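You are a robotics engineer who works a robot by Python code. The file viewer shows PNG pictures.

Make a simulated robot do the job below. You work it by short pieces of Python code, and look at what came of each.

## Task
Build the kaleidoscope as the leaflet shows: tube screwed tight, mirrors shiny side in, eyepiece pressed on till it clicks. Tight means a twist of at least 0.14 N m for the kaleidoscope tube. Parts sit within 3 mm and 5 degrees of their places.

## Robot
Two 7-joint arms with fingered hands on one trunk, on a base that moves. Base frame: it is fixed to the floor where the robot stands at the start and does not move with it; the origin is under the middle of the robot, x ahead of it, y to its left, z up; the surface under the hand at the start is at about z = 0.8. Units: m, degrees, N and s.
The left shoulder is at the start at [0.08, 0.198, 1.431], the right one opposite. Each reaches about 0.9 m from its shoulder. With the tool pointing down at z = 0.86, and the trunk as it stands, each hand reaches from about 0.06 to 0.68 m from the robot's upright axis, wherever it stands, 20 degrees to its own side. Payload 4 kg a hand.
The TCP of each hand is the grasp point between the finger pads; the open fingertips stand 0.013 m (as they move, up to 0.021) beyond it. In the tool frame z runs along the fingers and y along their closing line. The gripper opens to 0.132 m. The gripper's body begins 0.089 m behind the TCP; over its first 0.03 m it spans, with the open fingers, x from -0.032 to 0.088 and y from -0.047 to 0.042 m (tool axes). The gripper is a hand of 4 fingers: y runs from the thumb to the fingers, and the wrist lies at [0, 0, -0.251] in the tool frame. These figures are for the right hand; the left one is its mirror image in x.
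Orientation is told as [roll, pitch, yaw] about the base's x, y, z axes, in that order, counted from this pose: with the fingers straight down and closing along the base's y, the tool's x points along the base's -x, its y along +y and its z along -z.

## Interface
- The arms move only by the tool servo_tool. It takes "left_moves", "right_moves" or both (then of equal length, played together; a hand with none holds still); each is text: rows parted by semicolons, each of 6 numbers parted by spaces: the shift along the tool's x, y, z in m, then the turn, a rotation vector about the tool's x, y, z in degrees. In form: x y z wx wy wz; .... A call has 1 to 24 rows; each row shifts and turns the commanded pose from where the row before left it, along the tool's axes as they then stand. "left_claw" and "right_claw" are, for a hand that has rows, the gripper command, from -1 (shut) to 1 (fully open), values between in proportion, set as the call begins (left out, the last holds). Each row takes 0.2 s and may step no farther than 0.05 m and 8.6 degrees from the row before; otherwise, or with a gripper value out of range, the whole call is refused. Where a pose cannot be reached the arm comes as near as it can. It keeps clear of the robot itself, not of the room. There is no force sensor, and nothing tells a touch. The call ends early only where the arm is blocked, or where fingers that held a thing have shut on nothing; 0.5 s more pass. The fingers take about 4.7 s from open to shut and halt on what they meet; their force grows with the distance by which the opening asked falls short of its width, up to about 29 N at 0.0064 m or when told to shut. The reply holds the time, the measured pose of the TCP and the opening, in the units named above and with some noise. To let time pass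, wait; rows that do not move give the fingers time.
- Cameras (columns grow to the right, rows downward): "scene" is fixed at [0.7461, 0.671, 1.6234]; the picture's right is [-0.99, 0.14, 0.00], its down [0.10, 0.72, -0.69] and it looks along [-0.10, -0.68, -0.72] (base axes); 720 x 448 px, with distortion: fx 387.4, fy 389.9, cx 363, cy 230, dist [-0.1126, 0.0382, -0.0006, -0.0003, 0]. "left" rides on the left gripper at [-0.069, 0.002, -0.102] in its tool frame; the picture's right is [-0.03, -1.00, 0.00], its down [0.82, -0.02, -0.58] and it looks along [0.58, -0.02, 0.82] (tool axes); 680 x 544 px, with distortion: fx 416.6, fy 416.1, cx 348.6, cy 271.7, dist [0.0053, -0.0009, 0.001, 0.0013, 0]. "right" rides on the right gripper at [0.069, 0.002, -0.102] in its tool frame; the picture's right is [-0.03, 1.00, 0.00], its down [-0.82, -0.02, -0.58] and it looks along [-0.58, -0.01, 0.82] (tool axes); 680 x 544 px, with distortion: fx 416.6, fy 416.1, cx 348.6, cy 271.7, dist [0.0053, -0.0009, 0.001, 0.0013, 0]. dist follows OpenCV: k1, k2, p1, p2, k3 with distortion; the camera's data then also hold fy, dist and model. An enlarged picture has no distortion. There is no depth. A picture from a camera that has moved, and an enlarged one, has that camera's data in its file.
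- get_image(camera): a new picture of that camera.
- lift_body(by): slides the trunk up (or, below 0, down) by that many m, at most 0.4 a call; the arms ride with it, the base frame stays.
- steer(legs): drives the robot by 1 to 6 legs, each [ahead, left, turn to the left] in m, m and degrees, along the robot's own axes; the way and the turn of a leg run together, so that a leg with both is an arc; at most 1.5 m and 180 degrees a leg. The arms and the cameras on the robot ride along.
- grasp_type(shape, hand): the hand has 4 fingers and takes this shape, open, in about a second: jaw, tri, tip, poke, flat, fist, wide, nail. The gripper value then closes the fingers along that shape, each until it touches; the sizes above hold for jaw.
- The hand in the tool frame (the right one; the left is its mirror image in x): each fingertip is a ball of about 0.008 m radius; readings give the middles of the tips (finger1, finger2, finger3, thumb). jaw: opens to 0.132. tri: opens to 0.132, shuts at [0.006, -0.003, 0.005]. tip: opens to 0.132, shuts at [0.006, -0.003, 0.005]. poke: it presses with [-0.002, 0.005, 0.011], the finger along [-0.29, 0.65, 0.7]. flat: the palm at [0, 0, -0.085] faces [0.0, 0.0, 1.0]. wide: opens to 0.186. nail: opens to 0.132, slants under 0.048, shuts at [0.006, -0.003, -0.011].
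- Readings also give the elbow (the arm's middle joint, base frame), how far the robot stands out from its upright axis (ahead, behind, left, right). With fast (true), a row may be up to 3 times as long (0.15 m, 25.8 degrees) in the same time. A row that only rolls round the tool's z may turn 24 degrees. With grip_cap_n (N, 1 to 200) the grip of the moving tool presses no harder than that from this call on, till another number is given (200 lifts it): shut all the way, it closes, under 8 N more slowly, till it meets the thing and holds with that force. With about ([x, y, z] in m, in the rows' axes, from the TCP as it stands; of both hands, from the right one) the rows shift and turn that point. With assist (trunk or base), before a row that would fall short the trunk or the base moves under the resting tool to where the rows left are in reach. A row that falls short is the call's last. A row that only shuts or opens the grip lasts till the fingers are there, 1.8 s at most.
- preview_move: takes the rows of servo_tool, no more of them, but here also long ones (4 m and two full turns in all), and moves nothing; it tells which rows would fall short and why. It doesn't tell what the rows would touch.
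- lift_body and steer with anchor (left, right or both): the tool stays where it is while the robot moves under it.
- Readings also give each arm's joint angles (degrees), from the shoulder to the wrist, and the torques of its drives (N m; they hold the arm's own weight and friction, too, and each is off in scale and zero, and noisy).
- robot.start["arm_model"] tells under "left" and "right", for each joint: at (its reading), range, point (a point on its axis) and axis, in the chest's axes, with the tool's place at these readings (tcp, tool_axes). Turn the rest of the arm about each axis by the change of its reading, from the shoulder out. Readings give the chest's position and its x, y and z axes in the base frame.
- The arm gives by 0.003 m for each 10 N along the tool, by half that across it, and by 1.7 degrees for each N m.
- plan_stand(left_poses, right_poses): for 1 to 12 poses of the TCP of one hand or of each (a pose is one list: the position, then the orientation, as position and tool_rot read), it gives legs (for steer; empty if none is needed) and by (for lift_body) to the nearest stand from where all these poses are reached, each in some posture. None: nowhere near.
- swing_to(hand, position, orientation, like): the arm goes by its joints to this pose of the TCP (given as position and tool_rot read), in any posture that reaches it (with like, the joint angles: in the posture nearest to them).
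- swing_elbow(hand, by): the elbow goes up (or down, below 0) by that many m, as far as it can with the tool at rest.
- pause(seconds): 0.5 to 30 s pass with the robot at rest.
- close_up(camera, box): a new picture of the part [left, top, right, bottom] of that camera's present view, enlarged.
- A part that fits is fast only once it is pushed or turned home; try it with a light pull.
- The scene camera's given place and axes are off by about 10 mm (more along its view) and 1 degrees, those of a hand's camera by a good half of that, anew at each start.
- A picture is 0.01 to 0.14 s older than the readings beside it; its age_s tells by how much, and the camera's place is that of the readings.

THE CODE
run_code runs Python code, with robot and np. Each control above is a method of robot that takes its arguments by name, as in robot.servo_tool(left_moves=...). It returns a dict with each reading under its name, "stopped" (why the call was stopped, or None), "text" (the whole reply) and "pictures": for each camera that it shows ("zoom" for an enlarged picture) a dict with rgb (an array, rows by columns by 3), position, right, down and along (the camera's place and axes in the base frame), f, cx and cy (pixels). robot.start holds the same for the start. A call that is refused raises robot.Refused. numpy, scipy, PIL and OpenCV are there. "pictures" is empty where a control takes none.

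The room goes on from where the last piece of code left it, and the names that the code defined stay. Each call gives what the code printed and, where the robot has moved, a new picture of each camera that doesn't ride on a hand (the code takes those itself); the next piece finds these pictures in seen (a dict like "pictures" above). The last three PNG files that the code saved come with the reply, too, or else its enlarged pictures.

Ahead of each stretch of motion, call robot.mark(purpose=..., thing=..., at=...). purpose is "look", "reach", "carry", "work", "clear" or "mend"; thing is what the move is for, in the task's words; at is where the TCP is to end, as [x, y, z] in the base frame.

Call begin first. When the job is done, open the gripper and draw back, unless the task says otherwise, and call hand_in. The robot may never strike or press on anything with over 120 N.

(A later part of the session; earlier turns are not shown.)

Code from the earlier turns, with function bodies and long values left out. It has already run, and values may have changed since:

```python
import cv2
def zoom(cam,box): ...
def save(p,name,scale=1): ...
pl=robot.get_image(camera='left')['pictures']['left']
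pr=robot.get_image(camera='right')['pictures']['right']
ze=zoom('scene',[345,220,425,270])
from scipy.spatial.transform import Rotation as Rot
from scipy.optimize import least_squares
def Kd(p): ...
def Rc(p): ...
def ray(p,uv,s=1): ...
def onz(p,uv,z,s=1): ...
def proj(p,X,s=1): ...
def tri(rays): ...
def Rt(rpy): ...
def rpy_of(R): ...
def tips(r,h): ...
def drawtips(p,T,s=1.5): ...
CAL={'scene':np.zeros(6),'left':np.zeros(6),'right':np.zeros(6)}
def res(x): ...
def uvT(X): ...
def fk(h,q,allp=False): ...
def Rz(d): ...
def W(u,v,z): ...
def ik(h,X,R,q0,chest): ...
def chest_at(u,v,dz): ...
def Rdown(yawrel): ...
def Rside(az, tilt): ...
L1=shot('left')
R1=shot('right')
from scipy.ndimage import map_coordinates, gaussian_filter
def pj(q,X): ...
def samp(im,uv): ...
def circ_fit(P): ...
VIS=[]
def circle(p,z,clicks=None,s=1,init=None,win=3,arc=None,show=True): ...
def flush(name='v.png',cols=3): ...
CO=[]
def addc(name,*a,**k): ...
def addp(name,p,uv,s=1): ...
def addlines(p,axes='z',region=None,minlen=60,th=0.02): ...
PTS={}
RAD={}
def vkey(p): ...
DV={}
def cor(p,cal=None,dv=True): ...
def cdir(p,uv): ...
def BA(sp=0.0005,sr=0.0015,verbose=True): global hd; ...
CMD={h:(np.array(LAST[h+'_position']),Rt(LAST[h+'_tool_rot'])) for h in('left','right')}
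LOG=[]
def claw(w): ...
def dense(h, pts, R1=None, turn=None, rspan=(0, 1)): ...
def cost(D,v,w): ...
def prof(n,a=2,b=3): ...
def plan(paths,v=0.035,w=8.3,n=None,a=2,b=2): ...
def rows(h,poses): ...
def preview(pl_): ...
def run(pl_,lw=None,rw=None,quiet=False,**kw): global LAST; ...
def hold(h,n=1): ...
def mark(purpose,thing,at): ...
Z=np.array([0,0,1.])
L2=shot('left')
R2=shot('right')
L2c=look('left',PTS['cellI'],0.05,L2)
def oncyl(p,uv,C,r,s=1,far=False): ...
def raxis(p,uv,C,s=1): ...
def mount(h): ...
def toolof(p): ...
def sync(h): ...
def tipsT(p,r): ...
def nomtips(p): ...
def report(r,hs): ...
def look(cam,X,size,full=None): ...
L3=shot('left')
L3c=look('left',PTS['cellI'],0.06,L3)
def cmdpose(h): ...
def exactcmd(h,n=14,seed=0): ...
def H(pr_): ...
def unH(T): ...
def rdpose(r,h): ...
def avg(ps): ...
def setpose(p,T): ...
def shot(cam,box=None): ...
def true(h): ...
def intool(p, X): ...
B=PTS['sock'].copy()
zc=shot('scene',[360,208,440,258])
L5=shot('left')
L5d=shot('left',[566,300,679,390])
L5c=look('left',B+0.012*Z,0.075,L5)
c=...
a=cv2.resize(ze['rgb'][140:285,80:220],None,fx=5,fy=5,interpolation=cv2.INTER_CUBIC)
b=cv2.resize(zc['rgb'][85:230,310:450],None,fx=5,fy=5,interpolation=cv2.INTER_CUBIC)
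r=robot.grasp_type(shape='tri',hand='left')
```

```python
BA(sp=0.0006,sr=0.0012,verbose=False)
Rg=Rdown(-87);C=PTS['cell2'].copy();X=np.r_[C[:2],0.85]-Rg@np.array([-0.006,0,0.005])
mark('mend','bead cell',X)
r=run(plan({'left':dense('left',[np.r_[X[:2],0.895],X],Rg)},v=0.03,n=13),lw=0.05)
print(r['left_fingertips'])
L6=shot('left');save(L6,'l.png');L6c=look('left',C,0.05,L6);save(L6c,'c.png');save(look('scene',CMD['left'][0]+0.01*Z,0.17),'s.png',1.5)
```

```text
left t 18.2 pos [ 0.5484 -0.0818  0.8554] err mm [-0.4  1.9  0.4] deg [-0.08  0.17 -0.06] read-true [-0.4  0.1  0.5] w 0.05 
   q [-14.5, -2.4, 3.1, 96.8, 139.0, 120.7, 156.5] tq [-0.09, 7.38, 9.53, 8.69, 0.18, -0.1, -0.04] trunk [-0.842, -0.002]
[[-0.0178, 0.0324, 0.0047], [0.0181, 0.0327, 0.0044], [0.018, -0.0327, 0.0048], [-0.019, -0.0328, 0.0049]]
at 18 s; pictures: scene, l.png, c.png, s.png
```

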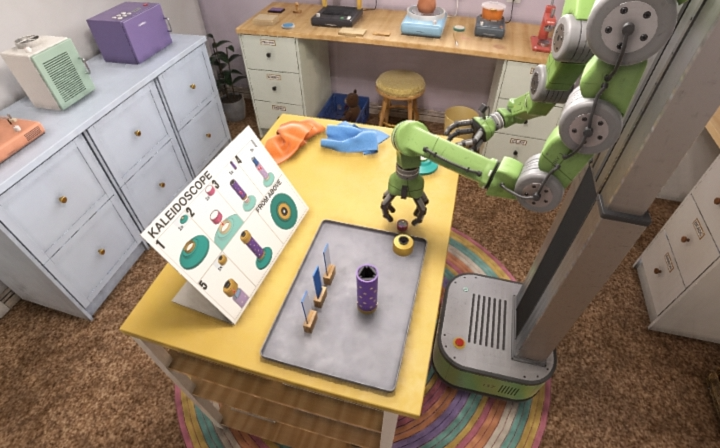

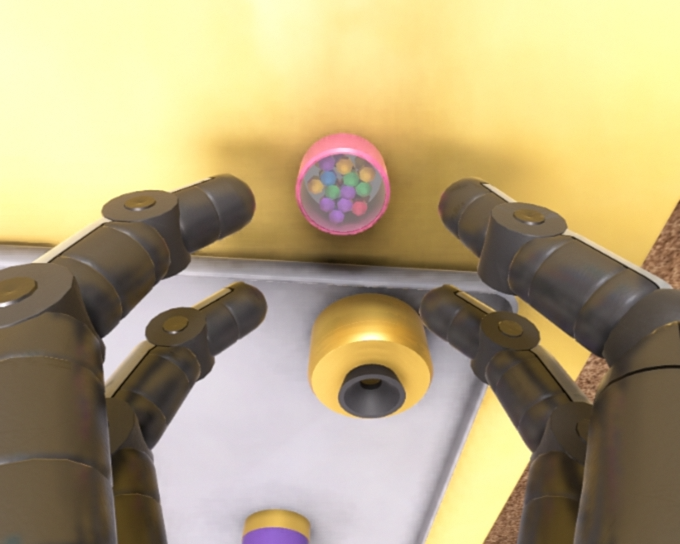

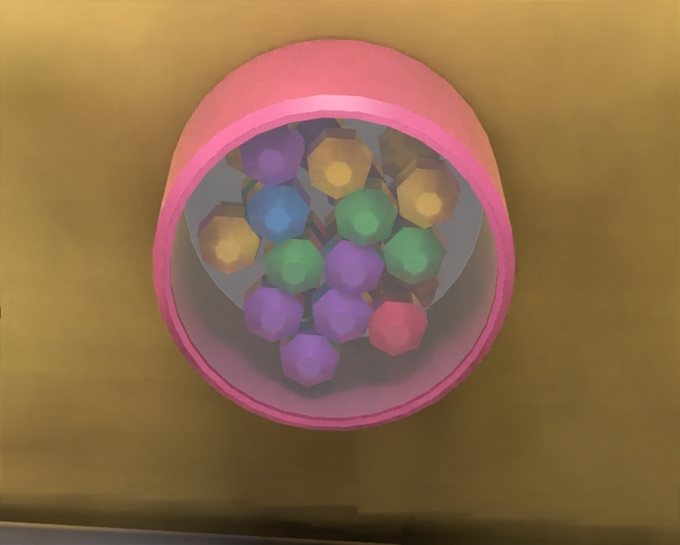

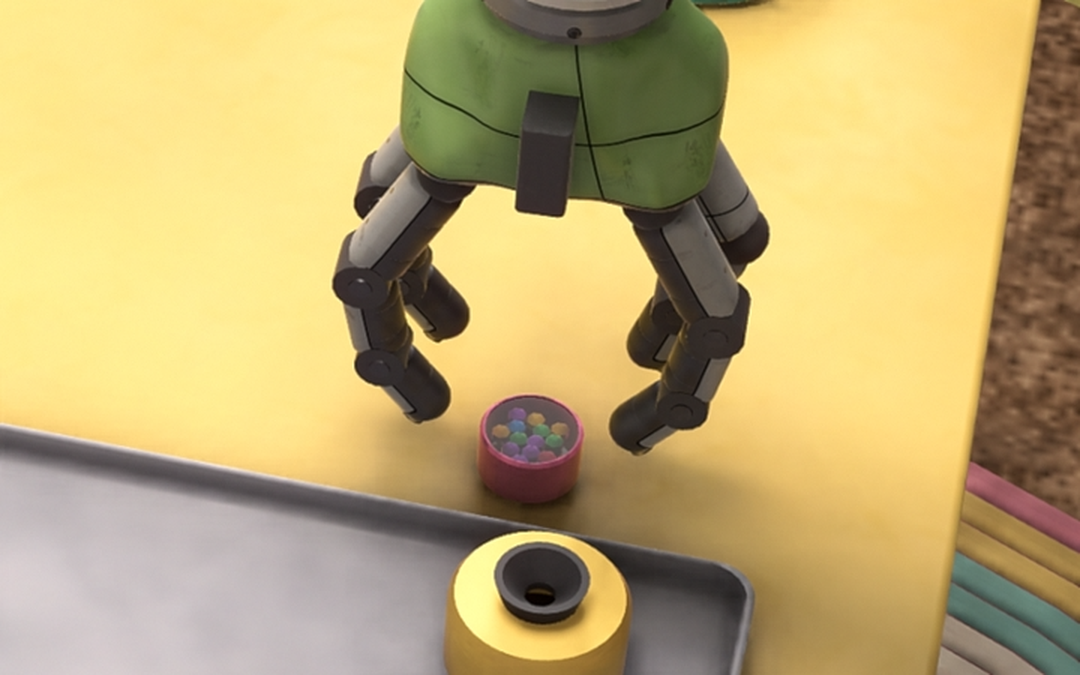

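```python
addc('cell2',L6c,PTS['cell2'][2],[(171,265),(498,265),(335,119),(335,417)],1,win=2)
L6e=look('left',PTS['eyeT'],0.065,L6)
addc('cup',L6e,PTS['cup'][2],init=[*PTS['cup'][:2],RAD['cup']],win=9)
addc('eyeT',L6e,PTS['eyeT'][2],init=[*PTS['eyeT'][:2],RAD['eyeT']],win=7)
flush();BA(sp=0.0006,sr=0.0012,verbose=False)
print(CAL['left'],PTS['cell2'],PTS['sock'],PTS['eyeT'],Rc(L6)@DV[vkey(L6)][3:])
C=PTS['cell2'].copy();print(intool(L6c,C), CMD['left'][1].T@(C-CMD['left'][0]))
G=C-0.007*Z-Rg@np.array([0.018,0,0.005])
mark('mend','bead cell',G)
r=run(plan({'left':dense('left',[G+0.028*Z,G+0.015*Z,G],Rg)},v=0.014),lw=0.046)
L7=shot('left');L7c=look('left',C,0.06,L7);save(L7c,'c.png',1.5)
def held(p,r,z,**k):
    # horizontal circle of known radius: its centre from one picture
    c=circle(p,z,**k);o=cor(p)['position'];X=o+(c['C']-o)*r/c['r'];return X,c
X,c=held(L7c,RAD['cell2'],C[2],init=[*C[:2],RAD['cell2']],win=5);print(intool(L7c,X),c['n'],c['r'],r['left_fingertips']);flush('w.png')
```

```text
cell2 left [ 0.5475 -0.0892  0.8188] 0.0149 124
cup left [ 0.5624 -0.0078  0.8413] 0.01434 171
eyeT left [ 0.5625 -0.0077  0.8333] 0.02574 164
[-0.      0.0062  0.0078 -0.0001 -0.0015  0.0023] [ 0.547  -0.0891  0.819 ] [ 0.4246 -0.3701  0.8386] [ 0.5622 -0.0068  0.8332] [-0.0004 -0.      0.0005]
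[-0.0066  0.0013  0.0367] [-0.0056  0.0001  0.036 ]
left t 19.9 pos [ 0.5415 -0.1061  0.8159] err mm [ 0.5 -0.1 -1.2] deg [ 0.01 -0.25 -0.02] read-true [-0.  -0.3 -0.1] w 0.0459 
   q [-18.6, 1.3, -0.6, 89.7, 144.5, 109.7, 166.4] tq [-0.15, 7.76, 9.36, 8.82, 0.16, -0.1, -0.05] trunk [-0.842, -0.002]
[ 0.0168  0.0002 -0.0035] 173 0.015067606399829854 [[-0.0178, 0.0313, 0.0053], [0.0187, 0.0306, 0.0046], [0.0182, -0.0307, 0.005], [-0.0199, -0.0308, 0.0052]]
at 20 s; pictures: scene, v.png, c.png, w.png
```

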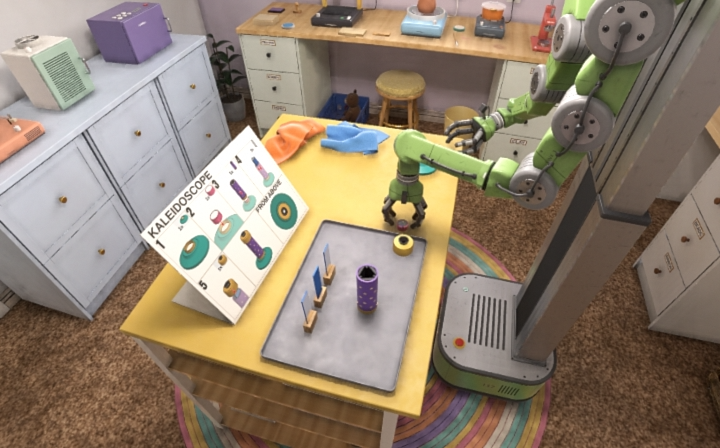

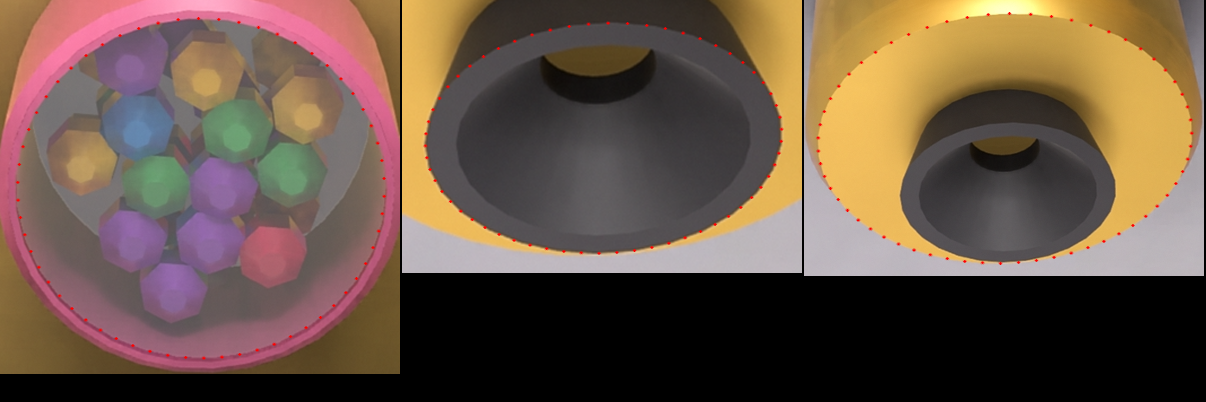

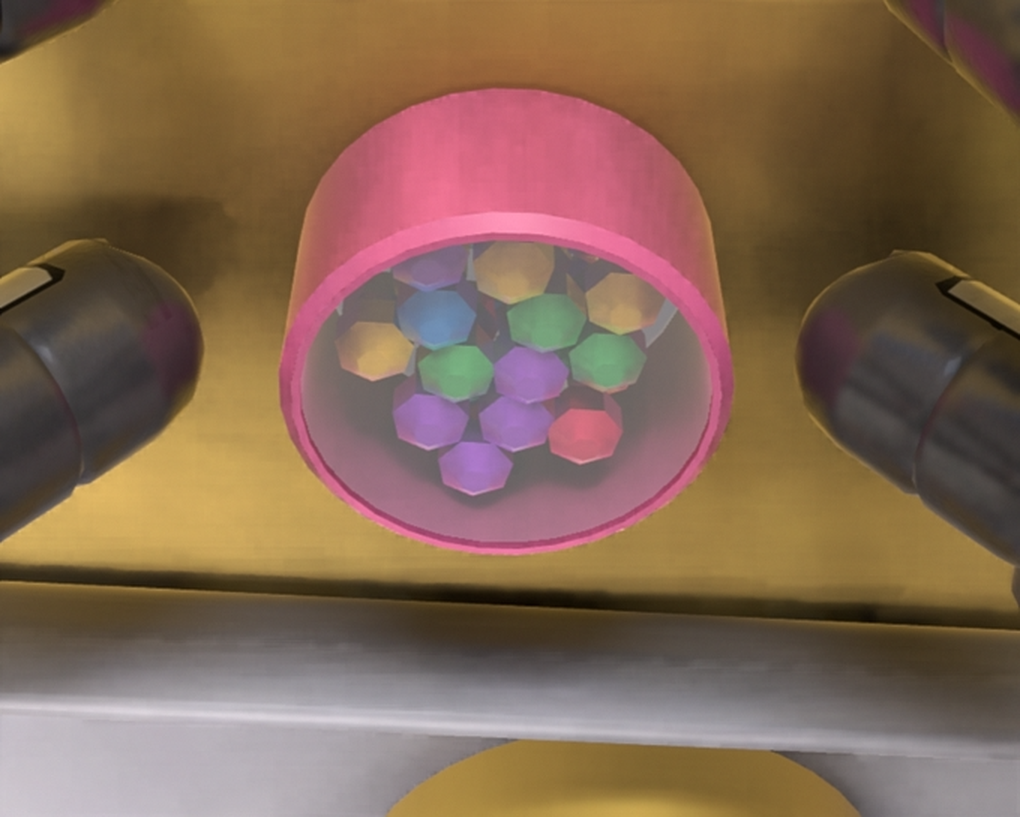

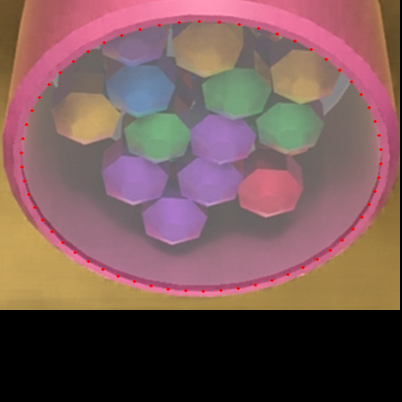

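```python
FE=[]
def fingeredges(p,F,idx=(0,1,2,3),rb=0.0072,show=False):
    h=p['cam'];T=toolof(p);q=cor(p,dv=False);im=gaussian_filter(p['rgb'].astype(float),(0.7,0.7,0));H_,W_=im.shape[:2];v=p['rgb'].copy()
    for i in idx:
        X=T[0]+T[1]@F[i];d=X-q['position'];dist=np.linalg.norm(d);d/=dist
        e1=T[1]@np.array([0,-np.sign(F[i][1]),0.5]);e1-=d*(e1@d);e1/=np.linalg.norm(e1);e2=np.cross(d,e1)
        t=np.radians(np.arange(-50,51,5.));D=np.outer(np.cos(t),e1)+np.outer(np.sin(t),e2)
        k=np.arange(-0.002,0.002,2e-5);U=pj(q,X+D[:,None]*(rb+k)[None,:,None]);n=U[:,-1]-U[:,0];n/=np.linalg.norm(n,axis=1)[:,None]
        if U.min()<0 or U[...,0].max()>W_ or U[...,1].max()>H_: continue
        G=(samp(im,U+n[:,None]*.75)-samp(im,U-n[:,None]*.75)).sum(-1);j=G.argmax(1)
        for a in range(len(t)):
            if 0<j[a]<len(k)-1 and G[a,j[a]]>15:
                FE.append((h,np.array(F[i]),cdir(p,U[a,j[a]]),i));cv2.circle(v,tuple(int(x) for x in U[a,j[a]].round()),1,(255,0,0),-1)
    return v
def nomF(w,h='left'):
    s=1 if h=='right' else -1;y=w/2+0.008;return np.array([[s*.018,y,.005],[-s*.018,y,.005],[-s*.018,-y,.005],[s*.0187,-y,.005]])
L7f=[shot('left',b) for b in ([170,160,330,288],[380,160,540,288])]
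for p,w in ((L2,.05),(L3,.036),(L3c,.036),(L6,.0495),(L7,.0458),(L7c,.0458),(L7f[0],.0458),(L7f[1],.0458),(L1,.132),(pl,.132)): v=fingeredges(p,nomF(w))
def fitfing(h):
    E=[e for e in FE if e[0]==h];m,M=mount(h);Fp=np.array([e[1] for e in E]);Dd=np.array([e[2] for e in E])
    def res(x):
        R=M@Rot.from_rotvec(CAL[h][:3]).as_matrix();o=m+M@x[:3]
        return (np.linalg.norm(np.cross(Fp-o,Dd@R.T),axis=1)-x[3])*1e3
    f=least_squares(res,np.r_[CAL[h][3:],0.007],loss='cauchy',f_scale=.2,x_scale=1e-3);print(len(E),(f.x*1e3).round(2),'med',np.median(abs(f.fun)),'cam in tool',m+M@f.x[:3],'BA',m+M@CAL[h][3:]);return f.x
xf=fitfing('left')
for p,w in ((R2,.056),(R1,.132),(pr,.132)): v=fingeredges(p,nomF(w,'right'))
for b in ([130,140,330,320],[380,140,580,320]): v=fingeredges(shot('right',b),nomF(.056,'right'))
xr=fitfing('right')
```

```text
663 [ 0.48 -2.35  4.12  7.86] med 0.18142316118719554 cam in tool [-0.0689  0.0013 -0.0973] BA [-0.0692  0.0019 -0.0993]
336 [2.57 2.2  1.45 7.89] med 0.18111499688241822 cam in tool [ 0.0666  0.0043 -0.1021] BA [ 0.067   0.0043 -0.1047]
at 20 s; pictures: 226_zoom.png, 227_zoom.png, 228_zoom.png
```

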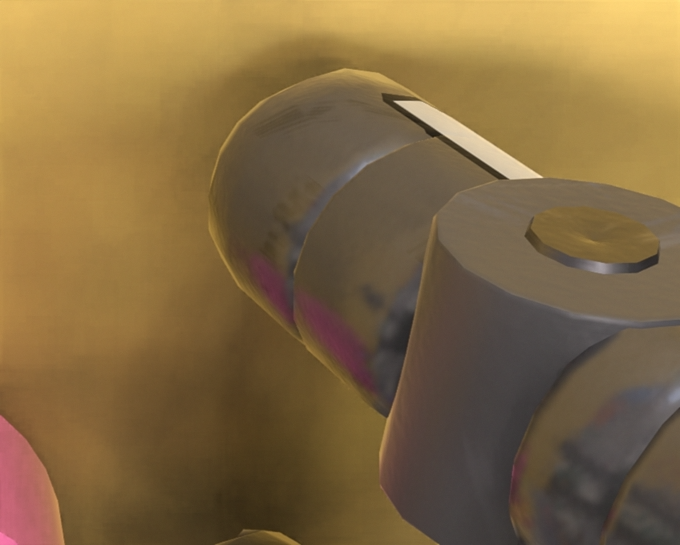

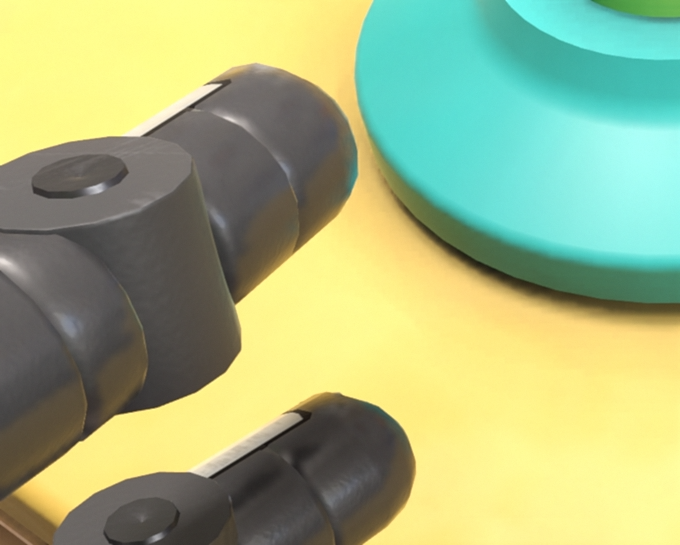

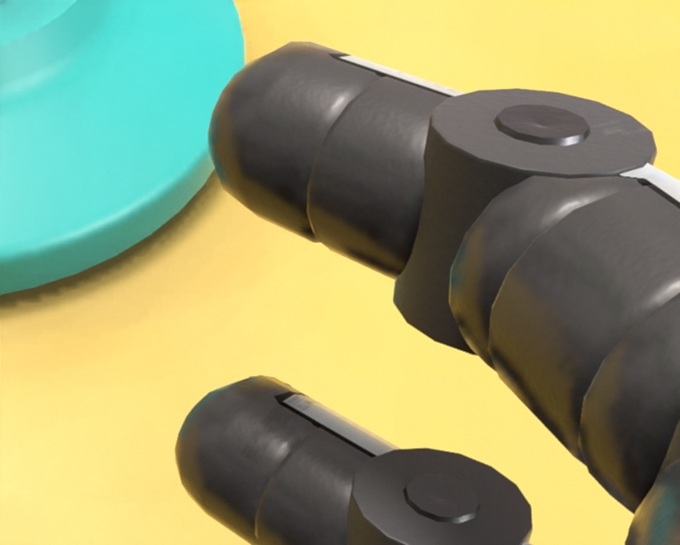

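```python
CO.append(('cell2',c))
p,R=CMD['left']
r=run({'left':[(p+R@np.array([-0.0007,0.0,-0.0005]),R)]*4},lw=0.024,grip_cap_n=14)
print(r['left_fingertips'])
L8=shot('left');L8c=look('left',C,0.06,L8);save(L8c,'c.png',1.5)
X,c=held(L8c,RAD['cell2'],C[2],init=[*C[:2],RAD['cell2']],win=6);print(intool(L8c,X),c['n'],c['r']);flush('w.png')
save(look('scene',C+0.02*Z,0.17),'s.png',1.5)
```

```text
left t 22.0 pos [ 0.5406 -0.1059  0.8184] err mm [-0.1  0.8  0.9] deg [ 0.02 -0.26 -0.09] read-true [ 0.2 -0.3  1.1] w 0.0243 
   q [-18.7, 1.2, -0.5, 90.0, 144.2, 110.1, 166.3] tq [0.14, 7.04, 8.6, 7.89, 0.17, -0.18, -0.06] trunk [-0.842, -0.002]
[[-0.018, 0.019, 0.005], [0.0173, 0.0221, 0.0061], [0.0179, -0.0228, 0.0061], [-0.0191, -0.0207, 0.0048]]
[ 0.0179  0.0005 -0.0019] 174 0.015108872619180432
at 22 s; pictures: scene, c.png, w.png, s.png
```

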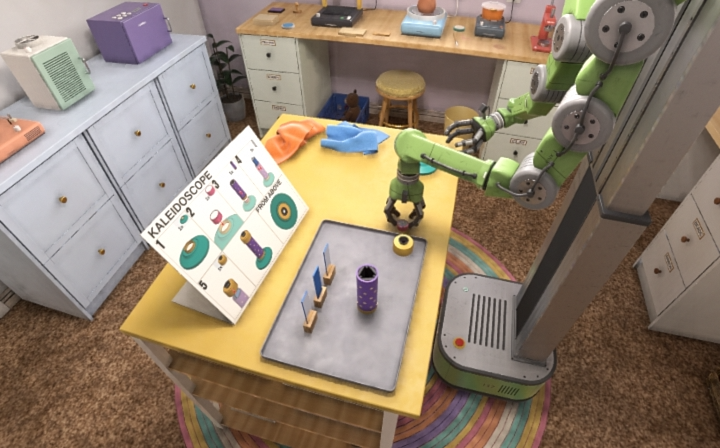

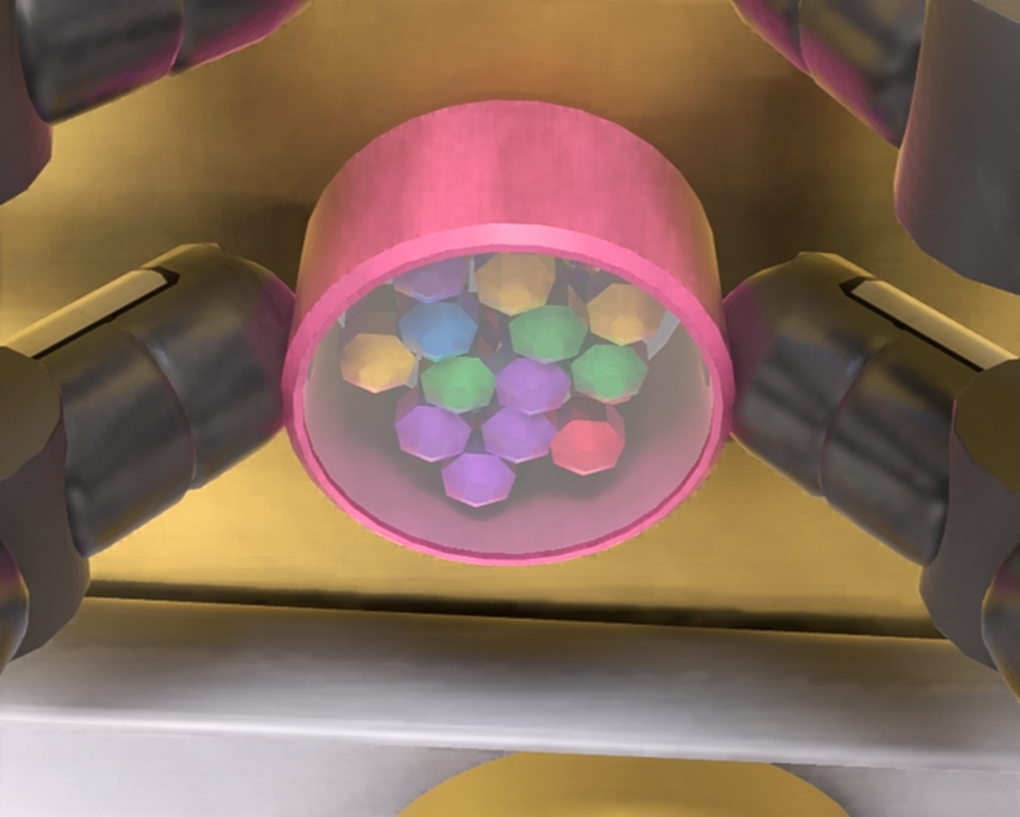

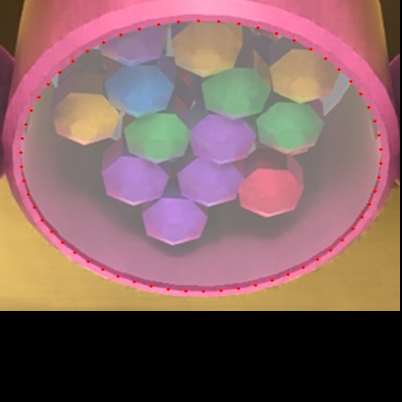

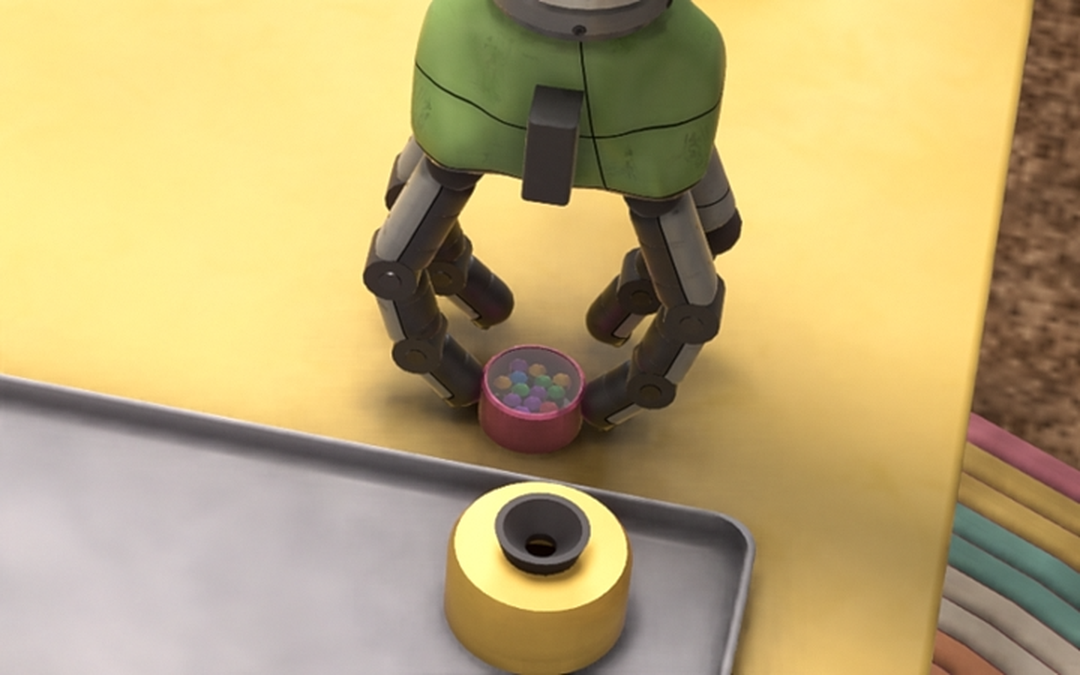

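```python
cellT=intool(L8c,X)
p,R=CMD['left']
mark('carry','bead cell',np.r_[PTS['sock'][:2],0.862])
r=run(plan({'left':dense('left',[p+0.016*Z])},v=0.008))
print(r['left_fingertips'])
def cellnow():
    f=shot('left');T=toolof(f);X0=T[0]+T[1]@cellT;p=look('left',X0,0.06,f)
    X,c=held(p,RAD['cell2'],X0[2],init=[*X0[:2],RAD['cell2']],win=4);print('cell in tool',intool(p,X),c['n']);return p,X
L9c,X=cellnow();save(L9c,'c.png',1.5);flush('w.png')
```

```text
left t 23.5 pos [ 0.5412 -0.1075  0.8329] err mm [ 0.4 -0.7 -0.6] deg [-0.06 -0.24 -0.06] read-true [-0.1  0.2  0.8] w 0.0243 
   q [-18.7, 0.3, 1.0, 92.1, 142.2, 114.1, 164.2] tq [0.12, 7.88, 9.53, 8.87, 0.11, -0.1, -0.05] trunk [-0.842, -0.002]
[[-0.018, 0.019, 0.005], [0.0173, 0.0221, 0.0061], [0.017, -0.0212, 0.0061], [-0.0191, -0.0207, 0.0048]]
cell in tool [ 0.0179  0.0006 -0.002 ] 164
at 23 s; pictures: scene, c.png, w.png
```

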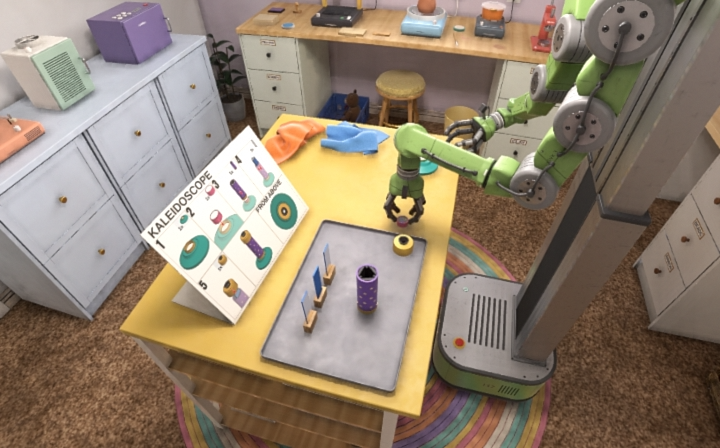

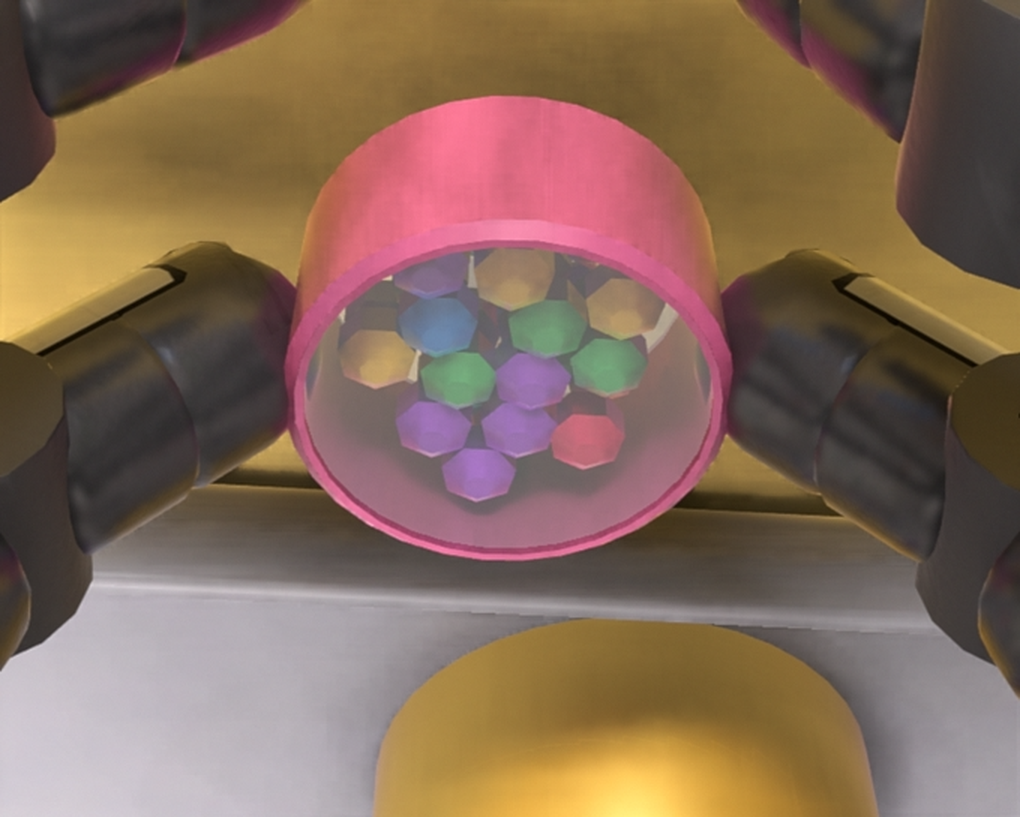

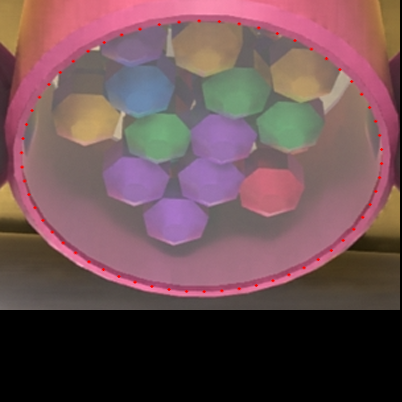

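```python
B=PTS['sock'].copy();Rb=Rdown(-145)
Xh=np.r_[B[:2],B[2]+0.005+0.018]-Rb@cellT
p0=CMD['left'][0]
mark('carry','bead cell',Xh)
r=run(plan({'left':dense('left',[np.r_[p0[:2],0.873],np.r_[Xh[:2],0.878],Xh],Rb,rspan=(0.0,0.92))},v=0.027,a=3,b=4))
print(r['left_fingertips'])
L10c,X=cellnow();L10=shot('left');L10b=look('left',B+0.005*Z,0.08,L10);R10=look('right',B+0.008*Z,0.065)
save(L10b,'a.png',1.5);save(R10,'b.png',1.5);S10=look('scene',B+0.01*Z,0.05);save(S10,'c.png',1.6);VIS.clear()
```

```text
left t 27.2 pos [ 0.4072 -0.3735  0.8591] err mm [ 0.2  0.1 -0.7] deg [-0.1  -0.03  0.15] read-true [-0.9  0.6  0.4] w 0.0247 
   q [-52.8, 34.3, -3.6, 54.4, 148.1, 102.4, 146.3] tq [1.02, 15.09, 13.3, 9.34, 0.19, -0.06, -0.1] trunk [-0.842, -0.002]
[[-0.018, 0.019, 0.005], [0.0173, 0.0221, 0.0061], [0.0184, -0.0218, 0.0043], [-0.0191, -0.0207, 0.0048]]
cell in tool [ 0.018   0.0007 -0.0024] 172
at 27 s; pictures: scene, a.png, b.png, c.png
```

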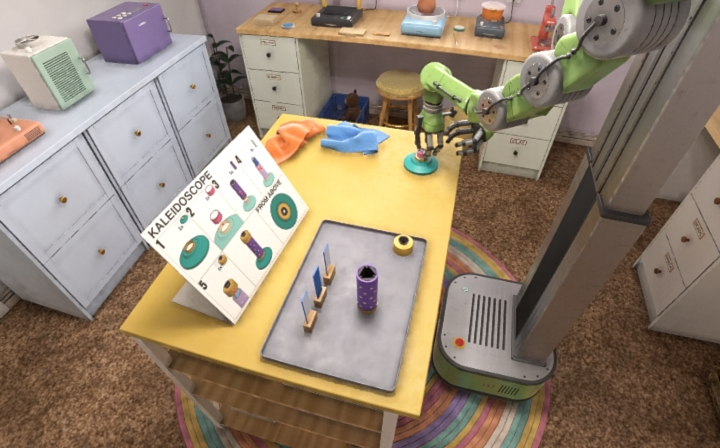

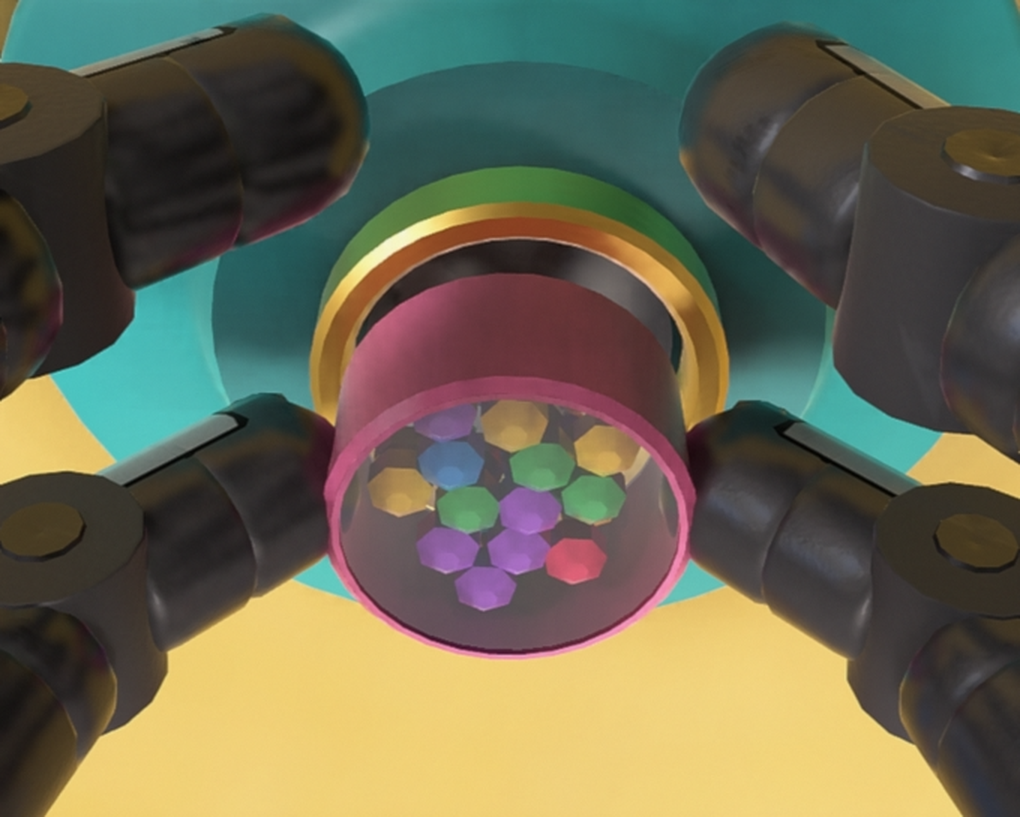

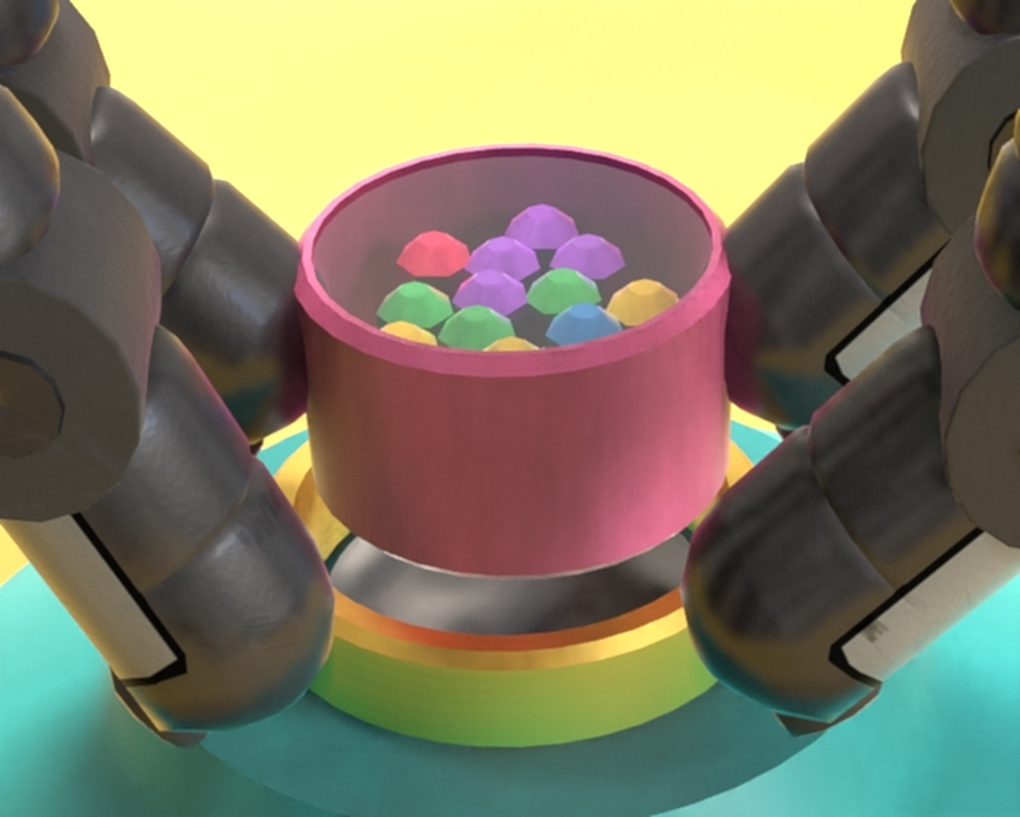

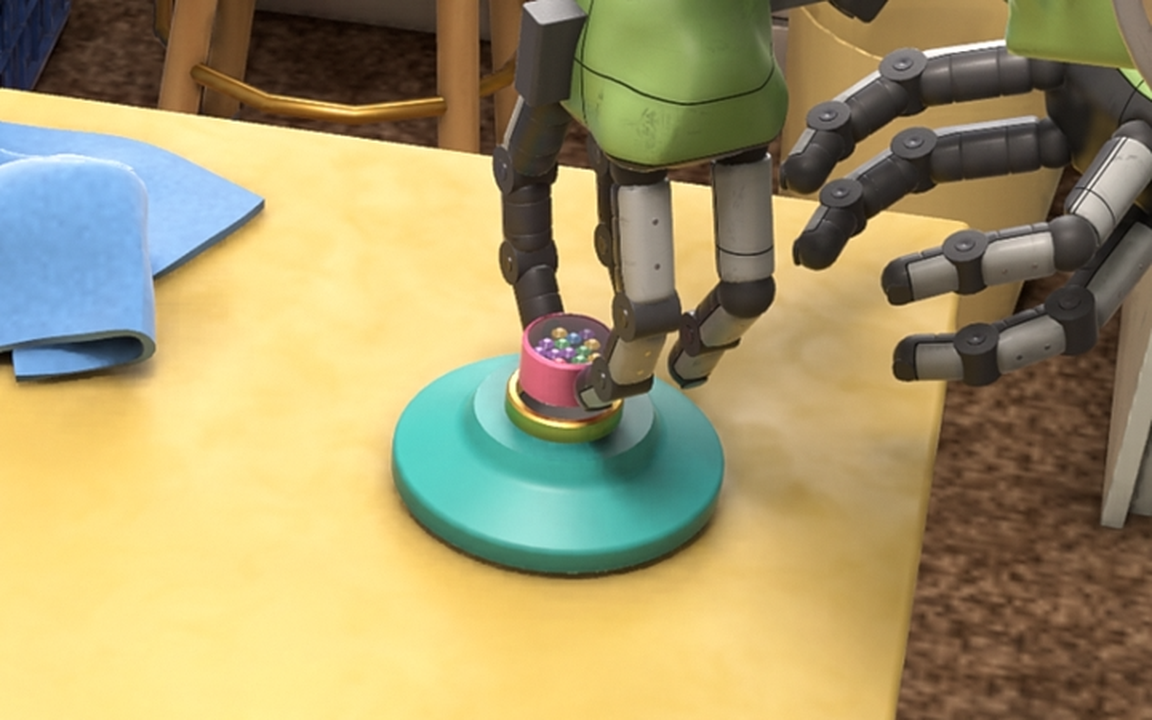

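```python
def auto(name,p,win=5,as_=None,**k): return addc(as_ or name,p,PTS[name][2],init=[*PTS[name][:2],RAD[name]],win=win,**k)
addc('sock',L10b,B[2],[(321,370),(718,375),(520,217),(400,248),(640,250)],1.5,win=2)
addc('step',L10b,PTS['step'][2],[(212,300),(520,62),(826,330),(400,80),(640,78)],1.5,win=2)
addc('sock',R10,B[2],[(510,650),(400,636),(620,635),(345,612),(680,608)],1.5,win=2)
addc('_cellH',L10b,0.8615,[(342,505),(679,510),(510,394),(510,654)],1.5,win=2)
addc('_cellH',R10,0.8615,[(313,250),(715,245),(515,149),(515,351)],1.5,win=2)
addc('_cellH',S10,0.8615,[(526,342),(568,316),(568,366),(540,361),(596,323)],1.6,win=2)
flush();BA(sp=0.0006,sr=0.0012,verbose=False)
print(PTS['_cellH']-PTS['sock'],RAD['_cellH'],PTS['sock'],CAL['left'])
```

```text
sock left [ 0.4258 -0.3691  0.8386] 0.02024 102
step left [ 0.4257 -0.3691  0.8306] 0.03221 61
sock right [ 0.4232 -0.3703  0.8386] 0.0194 44
_cellH left [ 0.425  -0.3703  0.8615] 0.01498 170
_cellH right [ 0.4215 -0.3716  0.8615] 0.01494 175
_cellH scene [ 0.4262 -0.3678  0.8615] 0.01673 139
[ 0.0002 -0.0009  0.0218] 0.015099964704292103 [ 0.4247 -0.37    0.8382] [ 0.0002  0.0059  0.0077 -0.0001 -0.0021  0.0027]
at 27 s; pictures: v.png
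```

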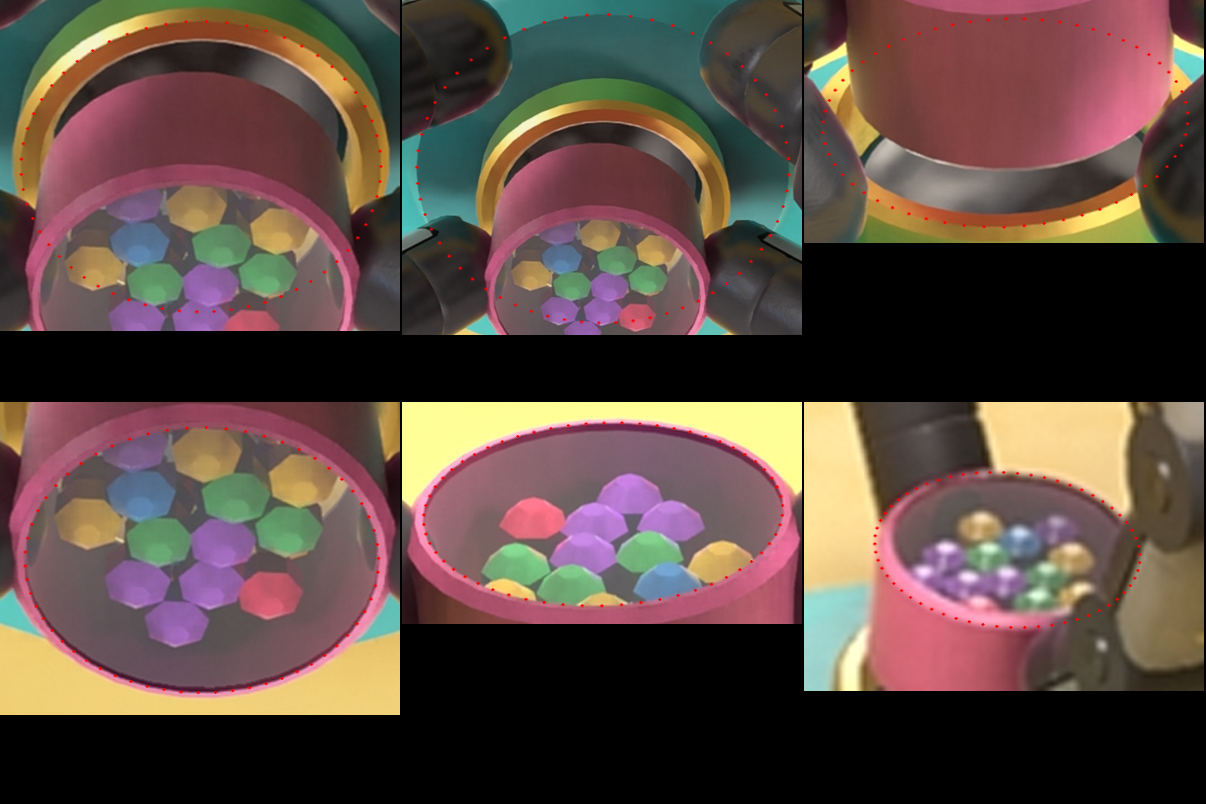

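```python
import inspect
def circle(p,z,clicks=None,s=1,init=None,win=3,arc=None,show=True,fixr=None,gmin=7):
    q=cor(p); im=gaussian_filter(p['rgb'].astype(float),(0.8,0.8,0))
    if init is None:
        P=np.array([onz(q,c,z,s) for c in clicks]);x=circ_fit(P)
        if fixr: x=np.r_[least_squares(lambda y:(np.hypot(P[:,0]-y[0],P[:,1]-y[1])-fixr)*1e3,x[:2],x_scale=1e-3).x,fixr]
    else: x=np.array(init,float)
    t=np.radians(np.arange(0,360,2.) if arc is None else np.concatenate([np.arange(a,b,2.) for a,b in arc]))
    d=q['position'][:2]-x[:2];t=t+np.arctan2(d[1],d[0])   # arc angle 0 faces the camera
    D=np.c_[np.cos(t),np.sin(t),0*t]
    for w in (win,min(win,2.5),min(win,2)):
        C=np.array([x[0],x[1],z]);u0=pj(q,C+x[2]*D);T=pj(q,C+x[2]*D+1e-5*np.c_[-D[:,1],D[:,0],0*t])-u0
        n=np.c_[T[:,1],-T[:,0]];n/=np.linalg.norm(n,axis=1)[:,None]
        k=np.arange(-w,w+.01,.125);U=u0[:,None]+n[:,None]*k[None,:,None]
        G=np.linalg.norm(samp(im,U+n[:,None]*.75)-samp(im,U-n[:,None]*.75),axis=-1)
        j=G.argmax(1);g=G.max(1);H_,Wd=im.shape[:2]
        ok=(j>0)&(j<len(k)-1)&(g>gmin)&(u0[:,0]>3)&(u0[:,0]<Wd-4)&(u0[:,1]>3)&(u0[:,1]<H_-4)
        E=(u0+n*k[j][:,None])[ok];P=np.array([onz(q,e,z) for e in E]);px=np.linalg.norm(C-q['position'])/q['f']
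        f=least_squares(lambda y:(np.hypot(P[:,0]-y[0],P[:,1]-y[1])-(fixr or y[2]))/px,x[:2] if fixr else x,loss='cauchy',f_scale=.6,x_scale=px);x=np.r_[f.x,fixr] if fixr else f.x
    C=np.array([x[0],x[1],z])
    if show:
        t=np.radians(np.arange(0,360,6.));u=pj(q,C+x[2]*np.c_[np.cos(t),np.sin(t),0*t]);lo=np.maximum(u.min(0)-15,0).astype(int);hi=np.minimum(u.max(0)+15,[Wd,H_]).astype(int);sc=400/max(hi-lo)
        v=cv2.resize(p['rgb'][lo[1]:hi[1],lo[0]:hi[0]],None,fx=sc,fy=sc,interpolation=cv2.INTER_CUBIC)
        for e in u: cv2.circle(v,tuple(int(a*16) for a in (e-lo+.5)*sc-.5),14,(255,0,0),-1,cv2.LINE_AA,4)
        VIS.append(v)
    return dict(p=p,uv=pj(q,C),ratio=x[2]/(q['position'][2]-z),C=C,r=x[2],n=int((abs(f.fun)<1).sum()),E=E[abs(f.fun)<1.5])
CO[:]=[(n,c) for n,c in CO if not (c['p'] is S10 or (c['p'] is R10 and n=='sock'))]
R10b=look('right',B-0.005*Z,0.075)
auto('sock',R10b,win=3,fixr=RAD['sock'],arc=[(-42,42)]);auto('step',R10b,win=6,fixr=RAD['step'])
auto('_cellH',S10,win=1.5,fixr=0.015,arc=[(-200,20)])
flush();BA(sp=0.0006,sr=0.0012)
d=PTS['_cellH']-PTS['sock'];print(d)
```

```text
sock right [ 0.4253 -0.3698  0.8382] 0.02012 42
step right [ 0.425  -0.3699  0.8303] 0.03204 63
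_cellH scene [ 0.4249 -0.3712  0.8599] 0.015 67
scene [-0.54 -0.79 -0.23] [-10.7   1.3   5.6] sd [0.03 0.04 0.04] [0.8 0.6 1.1]
left [0.01 0.35 0.44] [-0.2 -2.   2.6] sd [0.07 0.06 0.06] [0.4 0.5 0.6]
right [-0.41  0.37  0.22] [ 2.6  3.1 -0.2] sd [0.09 0.08 0.08] [0.4 0.6 1. ]
room yaw -22.691910511208555 rms [0.26, 0.51, 1.15, 0.35]
bad [] []
view rms [0.028 0.025 0.024] [0.38 0.35 0.31]
Af [0.7652 0.0293 0.8997] [0.6949 0.3216] [ 1.1 66.3 74.8] 0
An [0.777  0.0574 0.8997] [0.695  0.3521] [ 2.3 64.6 76.3] 0
Bf [0.7918 0.1163 0.9254] [0.686  0.4121] [0.5 0.8 1.3] 0
Bn [0.8034 0.1438 0.9256] [0.6861 0.442 ] [0.4 0.7 1.3] 0
Cf [0.8189 0.1808 0.9258] [0.6862 0.4821] [0.4 0.6 1.2] 0
Cn [0.8305 0.2082 0.9258] [0.6863 0.5119] [0.5 0.6 1.1] 0
cell2 [ 0.547  -0.0895  0.8185] [0.5393 0.128 ] [0.3 0.4 0.6] 0.01499
cellI [ 0.6735 -0.0325  0.8227] [0.6341 0.2293] [0.3 0.4 0.7] 0.01504
cup [ 0.5622 -0.007   0.8406] [0.5216 0.2099] [0.3 0.4 0.6] 0.01448
eyeT [ 0.5622 -0.007   0.8326] [0.5216 0.2099] [0.3 0.4 0.6] 0.02599
floor [ 0.4246 -0.37    0.8308] [ 0.5343 -0.1781] [0.4 0.3 0.6] 0.01606
hA1 [0.7854 0.0826 0.8346] [0.6931 0.3786] [0.5 1.  1.7] 0
hA2 [0.769  0.0886 0.8346] [0.6757 0.3778] [0.4 0.5 0.7] 0
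hA3 [0.7521 0.0487 0.8344] [0.6753 0.3345] [0.4 0.5 0.7] 0
hA4 [0.7679 0.0413 0.8347] [0.6928 0.3337] [0.8 0.9 0.9] 0
hA5 [0.7521 0.0485 0.8051] [0.6754 0.3343] [0.9 1.1 1.2] 0
hB1 [0.8126 0.1474 0.8349] [0.6933 0.4489] [0.5 0.7 1.5] 0
hB2 [0.7963 0.1542 0.8356] [0.6755 0.4488] [0.5 0.7 1.4] 0
hB3 [0.7792 0.1131 0.8341] [0.6756 0.4043] [0.5 0.6 0.7] 0
hC1 [0.8397 0.2118 0.8355] [0.6935 0.5188] [0.5 0.6 1.3] 0
hC2 [0.8233 0.2187 0.8358] [0.6757 0.5188] [0.5 0.6 1.3] 0
sock [ 0.4246 -0.37    0.8386] [ 0.5343 -0.178 ] [0.4 0.3 0.5] 0.02012
step [ 0.4246 -0.37    0.8306] [ 0.5343 -0.1781] [0.4 0.3 0.5] 0.03205
tubeO [0.6848 0.1592 0.9357] [0.5708 0.4106] [0.4 0.6 1. ] 0.02434
[ 0.0003 -0.0009  0.0215]
at 27 s; pictures: v.png
```

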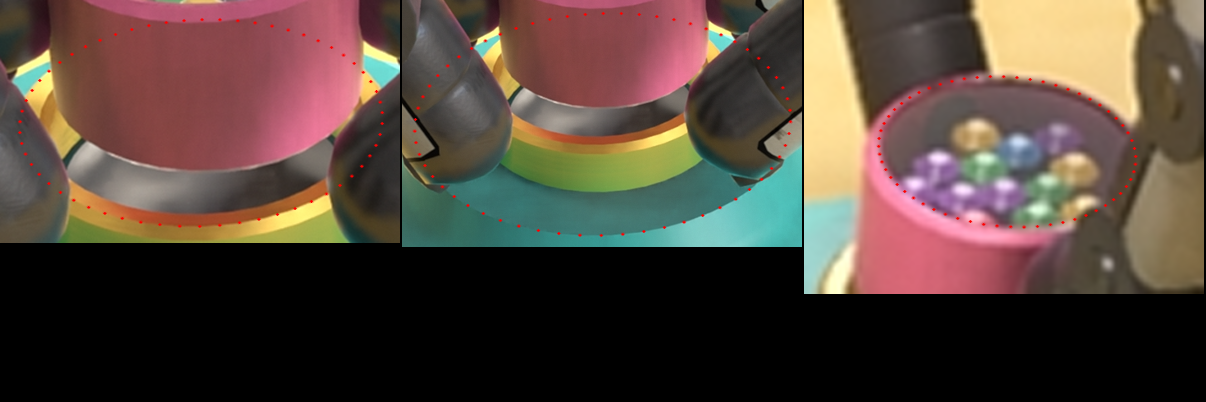

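```python
p,R=CMD['left'];p1=p-np.r_[d[:2],0]
mark('carry','bead cell',p1-0.007*Z)
r=run({'left':[(p1-z*Z,R) for z in (0.0005,0.002,0.004,0.006,0.007)]})
L11c,X=cellnow();R11=look('right',B+0.004*Z,0.065);save(L11c,'a.png',1.5);save(R11,'b.png',1.5);VIS.clear()
```

```text
left t 28.7 pos [ 0.407  -0.3724  0.8522] err mm [ 0.3  0.2 -0.6] deg [-0.11  0.02  0.12] read-true [-0.2  0.5  0.1] w 0.0246 
   q [-52.7, 34.7, -4.2, 53.4, 148.9, 100.7, 147.0] tq [-0.47, 14.83, 13.23, 8.83, 0.12, -0.05, 0.01] trunk [-0.842, -0.002]
cell in tool [ 0.018   0.0006 -0.0016] 171
at 29 s; pictures: scene, a.png, b.png
```

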